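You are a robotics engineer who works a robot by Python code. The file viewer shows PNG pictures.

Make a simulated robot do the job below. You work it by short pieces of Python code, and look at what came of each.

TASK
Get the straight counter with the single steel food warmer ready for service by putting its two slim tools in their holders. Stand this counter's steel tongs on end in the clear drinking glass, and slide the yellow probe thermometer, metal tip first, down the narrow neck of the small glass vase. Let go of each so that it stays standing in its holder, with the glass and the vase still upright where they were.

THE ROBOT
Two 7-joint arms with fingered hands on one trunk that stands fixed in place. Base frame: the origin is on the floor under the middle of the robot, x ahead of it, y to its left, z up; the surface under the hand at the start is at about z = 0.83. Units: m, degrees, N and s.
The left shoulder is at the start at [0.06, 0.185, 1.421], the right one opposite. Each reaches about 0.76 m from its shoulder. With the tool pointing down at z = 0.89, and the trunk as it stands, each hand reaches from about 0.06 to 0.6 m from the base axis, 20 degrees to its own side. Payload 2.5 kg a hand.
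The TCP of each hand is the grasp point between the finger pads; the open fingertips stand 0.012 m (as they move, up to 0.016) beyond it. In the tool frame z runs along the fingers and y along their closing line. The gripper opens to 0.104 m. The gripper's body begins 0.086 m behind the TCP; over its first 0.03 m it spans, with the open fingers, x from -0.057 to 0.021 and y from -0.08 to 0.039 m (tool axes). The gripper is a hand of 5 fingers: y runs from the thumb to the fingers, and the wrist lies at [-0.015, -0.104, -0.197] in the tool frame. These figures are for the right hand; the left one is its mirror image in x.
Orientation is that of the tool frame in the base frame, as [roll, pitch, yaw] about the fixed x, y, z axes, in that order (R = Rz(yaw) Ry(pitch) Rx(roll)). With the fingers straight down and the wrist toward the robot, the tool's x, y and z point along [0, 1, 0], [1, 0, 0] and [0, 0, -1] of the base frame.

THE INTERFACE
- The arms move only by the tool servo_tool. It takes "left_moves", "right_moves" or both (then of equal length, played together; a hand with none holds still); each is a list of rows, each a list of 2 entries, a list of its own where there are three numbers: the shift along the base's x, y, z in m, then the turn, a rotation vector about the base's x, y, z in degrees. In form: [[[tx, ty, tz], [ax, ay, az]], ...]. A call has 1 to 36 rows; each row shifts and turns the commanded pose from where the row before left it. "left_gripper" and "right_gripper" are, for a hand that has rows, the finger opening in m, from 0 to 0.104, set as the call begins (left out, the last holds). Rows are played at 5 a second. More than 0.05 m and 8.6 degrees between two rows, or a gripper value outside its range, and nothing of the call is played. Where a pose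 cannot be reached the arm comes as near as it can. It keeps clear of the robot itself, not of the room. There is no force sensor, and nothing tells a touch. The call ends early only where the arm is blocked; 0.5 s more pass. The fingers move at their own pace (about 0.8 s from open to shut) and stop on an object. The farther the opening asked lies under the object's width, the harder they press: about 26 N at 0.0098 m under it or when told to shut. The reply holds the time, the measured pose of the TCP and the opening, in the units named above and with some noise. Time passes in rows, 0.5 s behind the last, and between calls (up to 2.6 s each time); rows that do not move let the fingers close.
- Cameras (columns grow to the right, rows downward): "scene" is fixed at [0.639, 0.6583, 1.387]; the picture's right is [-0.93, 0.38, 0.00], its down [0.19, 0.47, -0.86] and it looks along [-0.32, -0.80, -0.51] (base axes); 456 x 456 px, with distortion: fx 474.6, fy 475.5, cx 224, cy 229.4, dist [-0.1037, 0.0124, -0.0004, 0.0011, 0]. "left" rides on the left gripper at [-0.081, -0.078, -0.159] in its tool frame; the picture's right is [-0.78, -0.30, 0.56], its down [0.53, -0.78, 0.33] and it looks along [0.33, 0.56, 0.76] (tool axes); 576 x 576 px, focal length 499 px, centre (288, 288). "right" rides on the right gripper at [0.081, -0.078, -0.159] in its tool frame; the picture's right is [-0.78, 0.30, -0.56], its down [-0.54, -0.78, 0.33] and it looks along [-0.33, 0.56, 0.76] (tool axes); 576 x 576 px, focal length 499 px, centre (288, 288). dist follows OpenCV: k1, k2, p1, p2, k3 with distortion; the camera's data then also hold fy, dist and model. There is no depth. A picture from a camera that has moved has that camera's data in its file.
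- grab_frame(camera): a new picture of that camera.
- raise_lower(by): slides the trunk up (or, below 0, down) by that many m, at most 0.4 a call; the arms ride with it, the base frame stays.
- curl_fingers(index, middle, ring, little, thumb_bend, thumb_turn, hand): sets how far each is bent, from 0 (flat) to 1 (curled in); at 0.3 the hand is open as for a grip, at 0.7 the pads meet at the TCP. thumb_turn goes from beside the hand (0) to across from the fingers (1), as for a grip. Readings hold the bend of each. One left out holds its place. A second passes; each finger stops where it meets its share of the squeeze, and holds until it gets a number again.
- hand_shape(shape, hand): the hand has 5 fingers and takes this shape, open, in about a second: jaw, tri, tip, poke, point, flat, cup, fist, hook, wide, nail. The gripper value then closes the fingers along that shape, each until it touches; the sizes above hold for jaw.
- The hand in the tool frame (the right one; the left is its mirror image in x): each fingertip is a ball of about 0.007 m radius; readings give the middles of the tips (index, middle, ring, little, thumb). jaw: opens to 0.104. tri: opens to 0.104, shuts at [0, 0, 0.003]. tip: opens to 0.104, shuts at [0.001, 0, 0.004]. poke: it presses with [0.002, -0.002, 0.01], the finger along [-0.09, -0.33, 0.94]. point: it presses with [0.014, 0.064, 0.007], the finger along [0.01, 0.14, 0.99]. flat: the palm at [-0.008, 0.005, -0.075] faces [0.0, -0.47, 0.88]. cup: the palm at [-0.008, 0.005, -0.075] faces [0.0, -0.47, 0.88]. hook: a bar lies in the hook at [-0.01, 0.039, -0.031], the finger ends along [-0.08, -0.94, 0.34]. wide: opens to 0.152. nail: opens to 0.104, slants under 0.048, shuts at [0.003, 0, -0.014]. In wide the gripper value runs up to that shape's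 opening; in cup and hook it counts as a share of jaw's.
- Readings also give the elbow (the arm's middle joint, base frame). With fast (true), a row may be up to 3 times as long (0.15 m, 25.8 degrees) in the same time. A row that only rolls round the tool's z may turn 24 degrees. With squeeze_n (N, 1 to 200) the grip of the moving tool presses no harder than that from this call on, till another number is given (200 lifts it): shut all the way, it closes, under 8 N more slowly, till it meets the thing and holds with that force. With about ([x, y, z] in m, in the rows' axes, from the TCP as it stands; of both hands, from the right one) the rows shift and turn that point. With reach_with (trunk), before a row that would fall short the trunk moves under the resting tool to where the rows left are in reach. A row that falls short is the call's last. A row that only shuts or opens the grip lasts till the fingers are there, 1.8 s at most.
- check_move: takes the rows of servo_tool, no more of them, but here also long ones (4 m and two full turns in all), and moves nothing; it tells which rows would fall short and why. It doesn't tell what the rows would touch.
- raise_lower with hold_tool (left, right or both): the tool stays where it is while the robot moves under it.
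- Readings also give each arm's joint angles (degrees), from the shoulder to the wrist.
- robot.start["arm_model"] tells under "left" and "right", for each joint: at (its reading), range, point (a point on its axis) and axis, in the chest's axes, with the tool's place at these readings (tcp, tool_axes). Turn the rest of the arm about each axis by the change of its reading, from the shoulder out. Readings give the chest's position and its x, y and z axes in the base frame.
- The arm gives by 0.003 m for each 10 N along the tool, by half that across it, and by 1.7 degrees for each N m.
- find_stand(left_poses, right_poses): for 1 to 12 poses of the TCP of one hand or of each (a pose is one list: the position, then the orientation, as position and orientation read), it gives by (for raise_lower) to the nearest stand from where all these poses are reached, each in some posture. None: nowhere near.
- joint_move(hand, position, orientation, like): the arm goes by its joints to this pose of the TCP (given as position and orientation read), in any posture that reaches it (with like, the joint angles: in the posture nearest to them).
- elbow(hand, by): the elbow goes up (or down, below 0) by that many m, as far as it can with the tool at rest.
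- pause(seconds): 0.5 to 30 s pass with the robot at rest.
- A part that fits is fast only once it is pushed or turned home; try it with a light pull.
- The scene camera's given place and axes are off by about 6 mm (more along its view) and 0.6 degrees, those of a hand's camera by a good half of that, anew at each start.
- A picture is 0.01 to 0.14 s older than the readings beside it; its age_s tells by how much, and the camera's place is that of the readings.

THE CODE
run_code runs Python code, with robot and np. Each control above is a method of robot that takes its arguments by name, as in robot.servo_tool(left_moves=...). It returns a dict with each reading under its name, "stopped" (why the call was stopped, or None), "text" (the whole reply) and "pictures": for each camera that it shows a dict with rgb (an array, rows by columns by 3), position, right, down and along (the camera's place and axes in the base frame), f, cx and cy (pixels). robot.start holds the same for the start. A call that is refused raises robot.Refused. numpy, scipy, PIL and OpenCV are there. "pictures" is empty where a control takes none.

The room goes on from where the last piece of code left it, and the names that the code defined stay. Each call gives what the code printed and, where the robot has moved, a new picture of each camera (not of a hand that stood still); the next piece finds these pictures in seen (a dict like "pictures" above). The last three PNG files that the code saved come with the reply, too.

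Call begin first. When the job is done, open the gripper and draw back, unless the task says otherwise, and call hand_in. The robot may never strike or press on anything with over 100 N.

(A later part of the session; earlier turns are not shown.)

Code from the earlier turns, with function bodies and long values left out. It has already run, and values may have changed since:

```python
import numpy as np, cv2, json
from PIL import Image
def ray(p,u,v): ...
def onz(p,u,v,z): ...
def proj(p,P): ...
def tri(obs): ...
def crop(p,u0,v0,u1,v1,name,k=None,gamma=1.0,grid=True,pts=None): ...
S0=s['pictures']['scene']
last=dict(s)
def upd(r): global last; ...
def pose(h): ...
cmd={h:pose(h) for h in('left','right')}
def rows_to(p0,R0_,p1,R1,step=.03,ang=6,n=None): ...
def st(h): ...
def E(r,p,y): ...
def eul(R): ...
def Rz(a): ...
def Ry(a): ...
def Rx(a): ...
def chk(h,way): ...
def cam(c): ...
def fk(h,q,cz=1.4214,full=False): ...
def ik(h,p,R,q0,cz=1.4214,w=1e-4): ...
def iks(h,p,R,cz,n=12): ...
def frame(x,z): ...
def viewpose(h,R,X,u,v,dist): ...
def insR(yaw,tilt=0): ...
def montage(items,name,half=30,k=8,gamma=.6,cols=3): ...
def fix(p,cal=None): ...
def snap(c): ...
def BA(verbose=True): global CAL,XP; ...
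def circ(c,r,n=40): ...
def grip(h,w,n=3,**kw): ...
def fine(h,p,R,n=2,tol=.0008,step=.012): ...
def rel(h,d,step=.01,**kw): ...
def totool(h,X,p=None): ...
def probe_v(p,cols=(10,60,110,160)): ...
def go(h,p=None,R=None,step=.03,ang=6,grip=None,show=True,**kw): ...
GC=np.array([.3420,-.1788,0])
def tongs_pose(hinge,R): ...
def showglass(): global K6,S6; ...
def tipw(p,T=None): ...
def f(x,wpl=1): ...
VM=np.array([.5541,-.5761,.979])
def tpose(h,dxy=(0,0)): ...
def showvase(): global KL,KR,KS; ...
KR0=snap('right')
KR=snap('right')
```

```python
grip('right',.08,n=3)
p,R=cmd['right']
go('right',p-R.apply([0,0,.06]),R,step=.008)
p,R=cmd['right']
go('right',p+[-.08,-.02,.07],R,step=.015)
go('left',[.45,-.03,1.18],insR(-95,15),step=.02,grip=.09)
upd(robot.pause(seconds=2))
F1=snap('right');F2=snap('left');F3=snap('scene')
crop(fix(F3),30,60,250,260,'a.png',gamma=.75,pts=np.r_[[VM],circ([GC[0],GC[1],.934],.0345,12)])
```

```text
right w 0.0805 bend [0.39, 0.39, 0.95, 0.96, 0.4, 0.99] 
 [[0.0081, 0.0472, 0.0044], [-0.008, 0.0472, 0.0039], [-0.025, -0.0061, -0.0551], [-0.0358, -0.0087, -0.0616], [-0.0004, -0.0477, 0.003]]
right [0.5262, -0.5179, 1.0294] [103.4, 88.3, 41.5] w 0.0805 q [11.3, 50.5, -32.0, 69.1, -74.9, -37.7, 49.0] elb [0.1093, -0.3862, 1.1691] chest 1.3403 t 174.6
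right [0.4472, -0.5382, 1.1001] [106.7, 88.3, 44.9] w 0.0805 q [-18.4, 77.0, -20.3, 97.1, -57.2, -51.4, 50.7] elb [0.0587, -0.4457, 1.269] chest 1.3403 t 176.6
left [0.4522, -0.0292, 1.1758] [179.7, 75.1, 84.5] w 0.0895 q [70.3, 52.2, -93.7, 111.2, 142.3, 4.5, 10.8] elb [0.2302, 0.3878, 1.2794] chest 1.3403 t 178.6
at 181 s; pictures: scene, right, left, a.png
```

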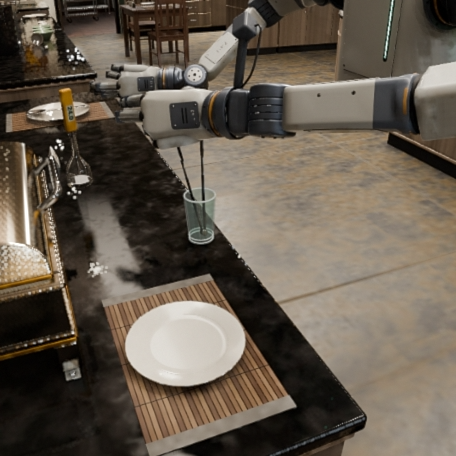

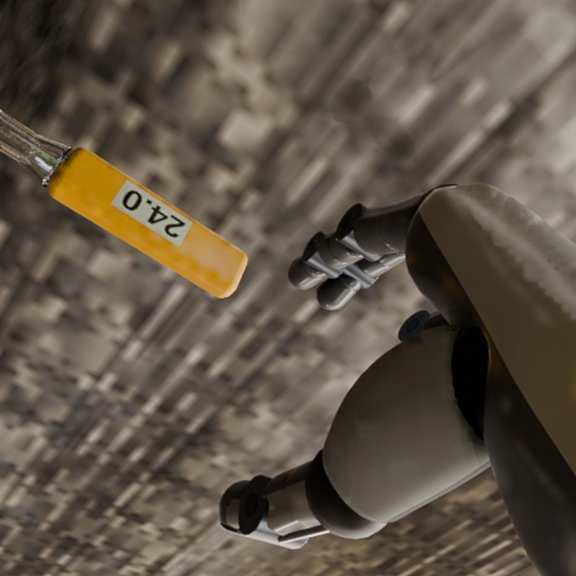

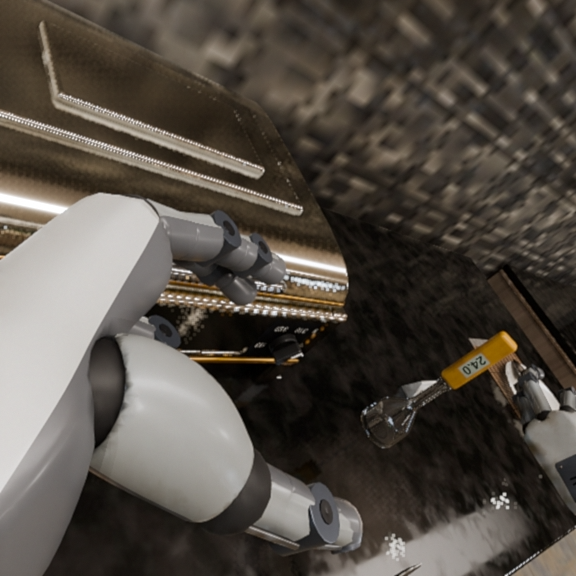

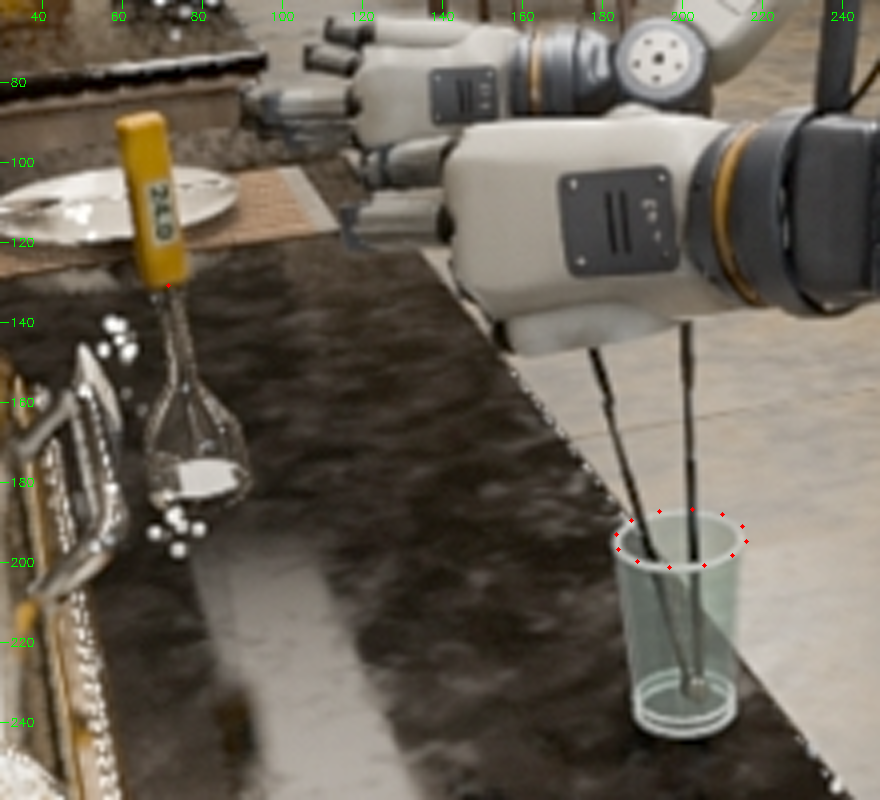

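```python
upd(robot.raise_lower(by=.08))
for h in('left','right'):
    upd(robot.hand_shape(shape='jaw',hand=h));cmd[h]=pose(h)
go('left',[.46,.06,1.28],insR(-95,25),step=.02,grip=.104)
go('right',cmd['right'][0]+[-.01,-.03,.04],step=.02,grip=.104)
upd(robot.pause(seconds=5))
F4=snap('scene')
Image.fromarray(np.hstack([S0['rgb'][70:430,:320],F4['rgb'][70:430,:320]])).resize((1600,900),Image.LANCZOS).save('a.png')
```

```text
left [0.4603, 0.06, 1.2809] [-179.8, 64.9, 85.3] w 0.104 q [92.2, 66.0, -107.3, 112.7, 138.2, -9.3, 18.6] elb [0.1873, 0.4225, 1.4164] chest 1.4185 t 185.4
right [0.4359, -0.5685, 1.2191] [111.3, 88.3, 49.5] w 0.1033 q [-26.5, 98.4, -25.0, 99.9, -49.0, -60.3, 67.6] elb [0.0885, -0.4539, 1.439] chest 1.4185 t 186.5
at 191 s; pictures: scene, right, left, a.png
```

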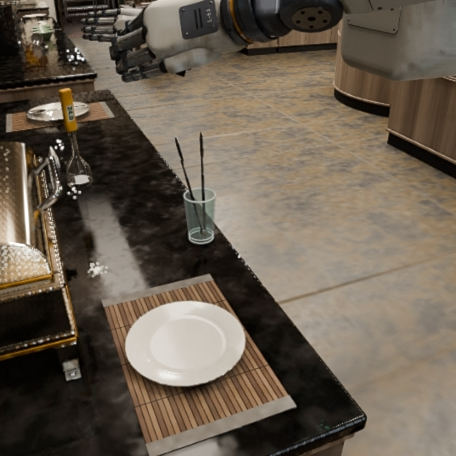

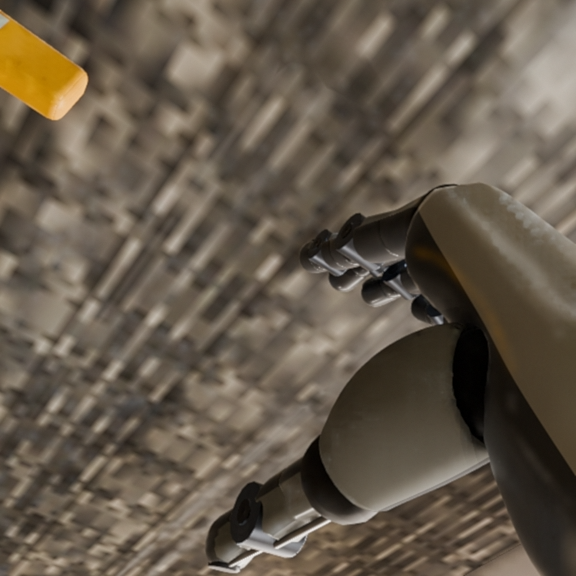

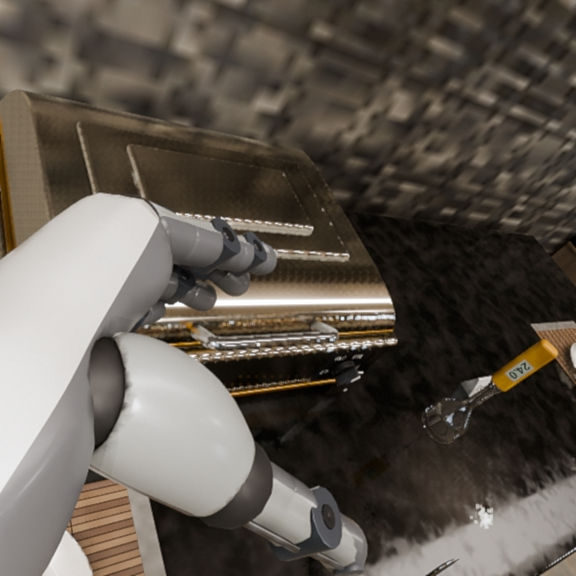

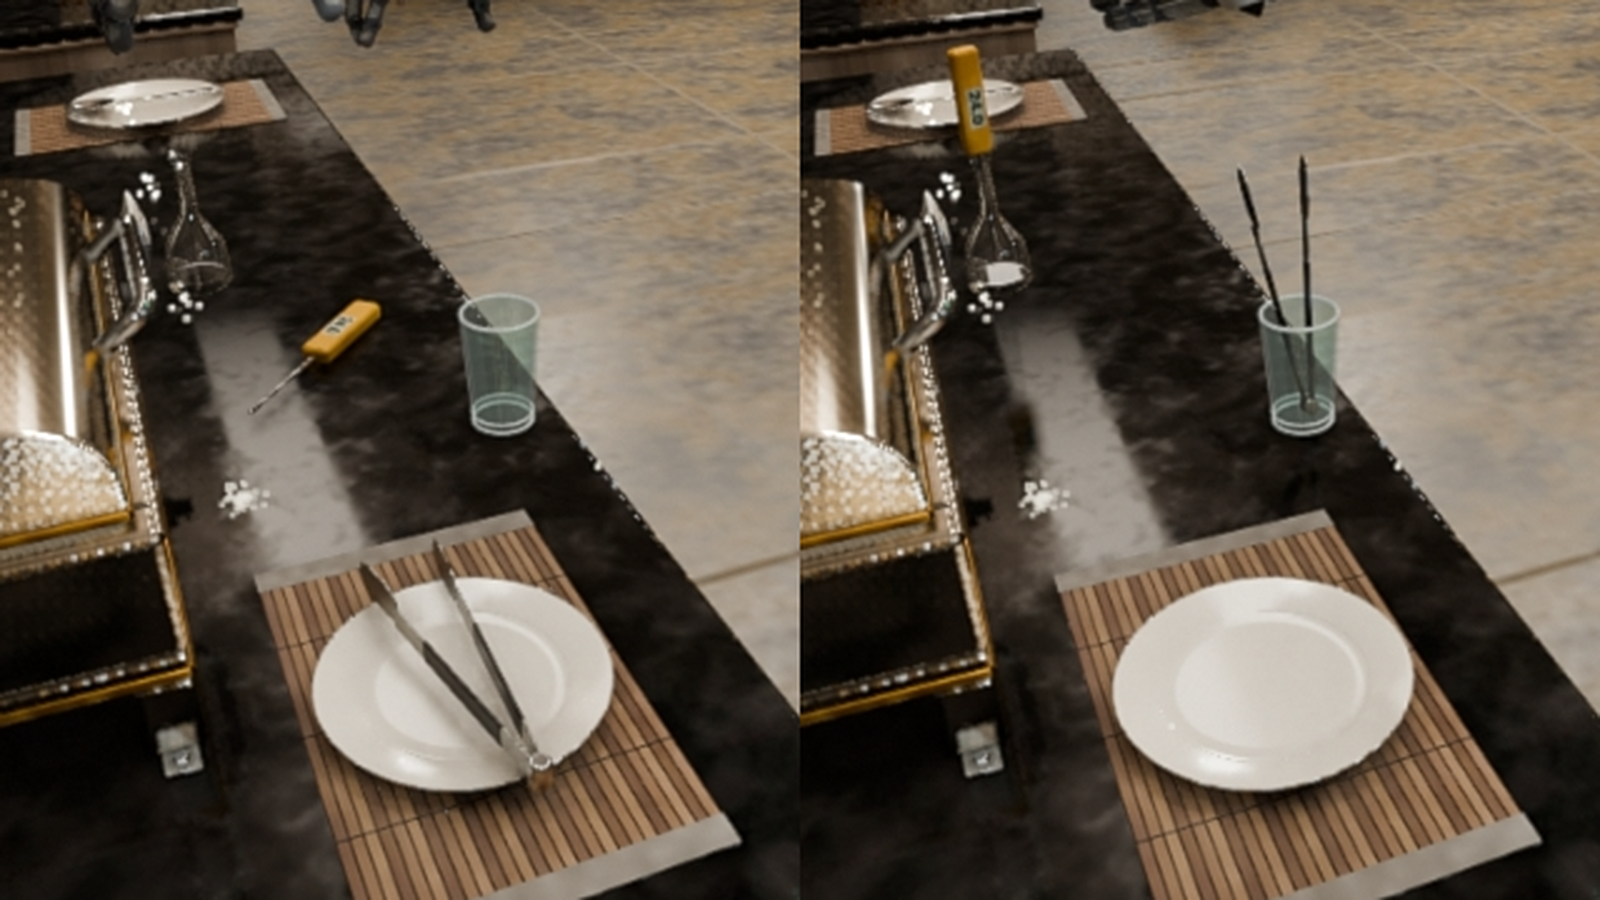

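Request:
hand_in()

```text
Handed in.
```

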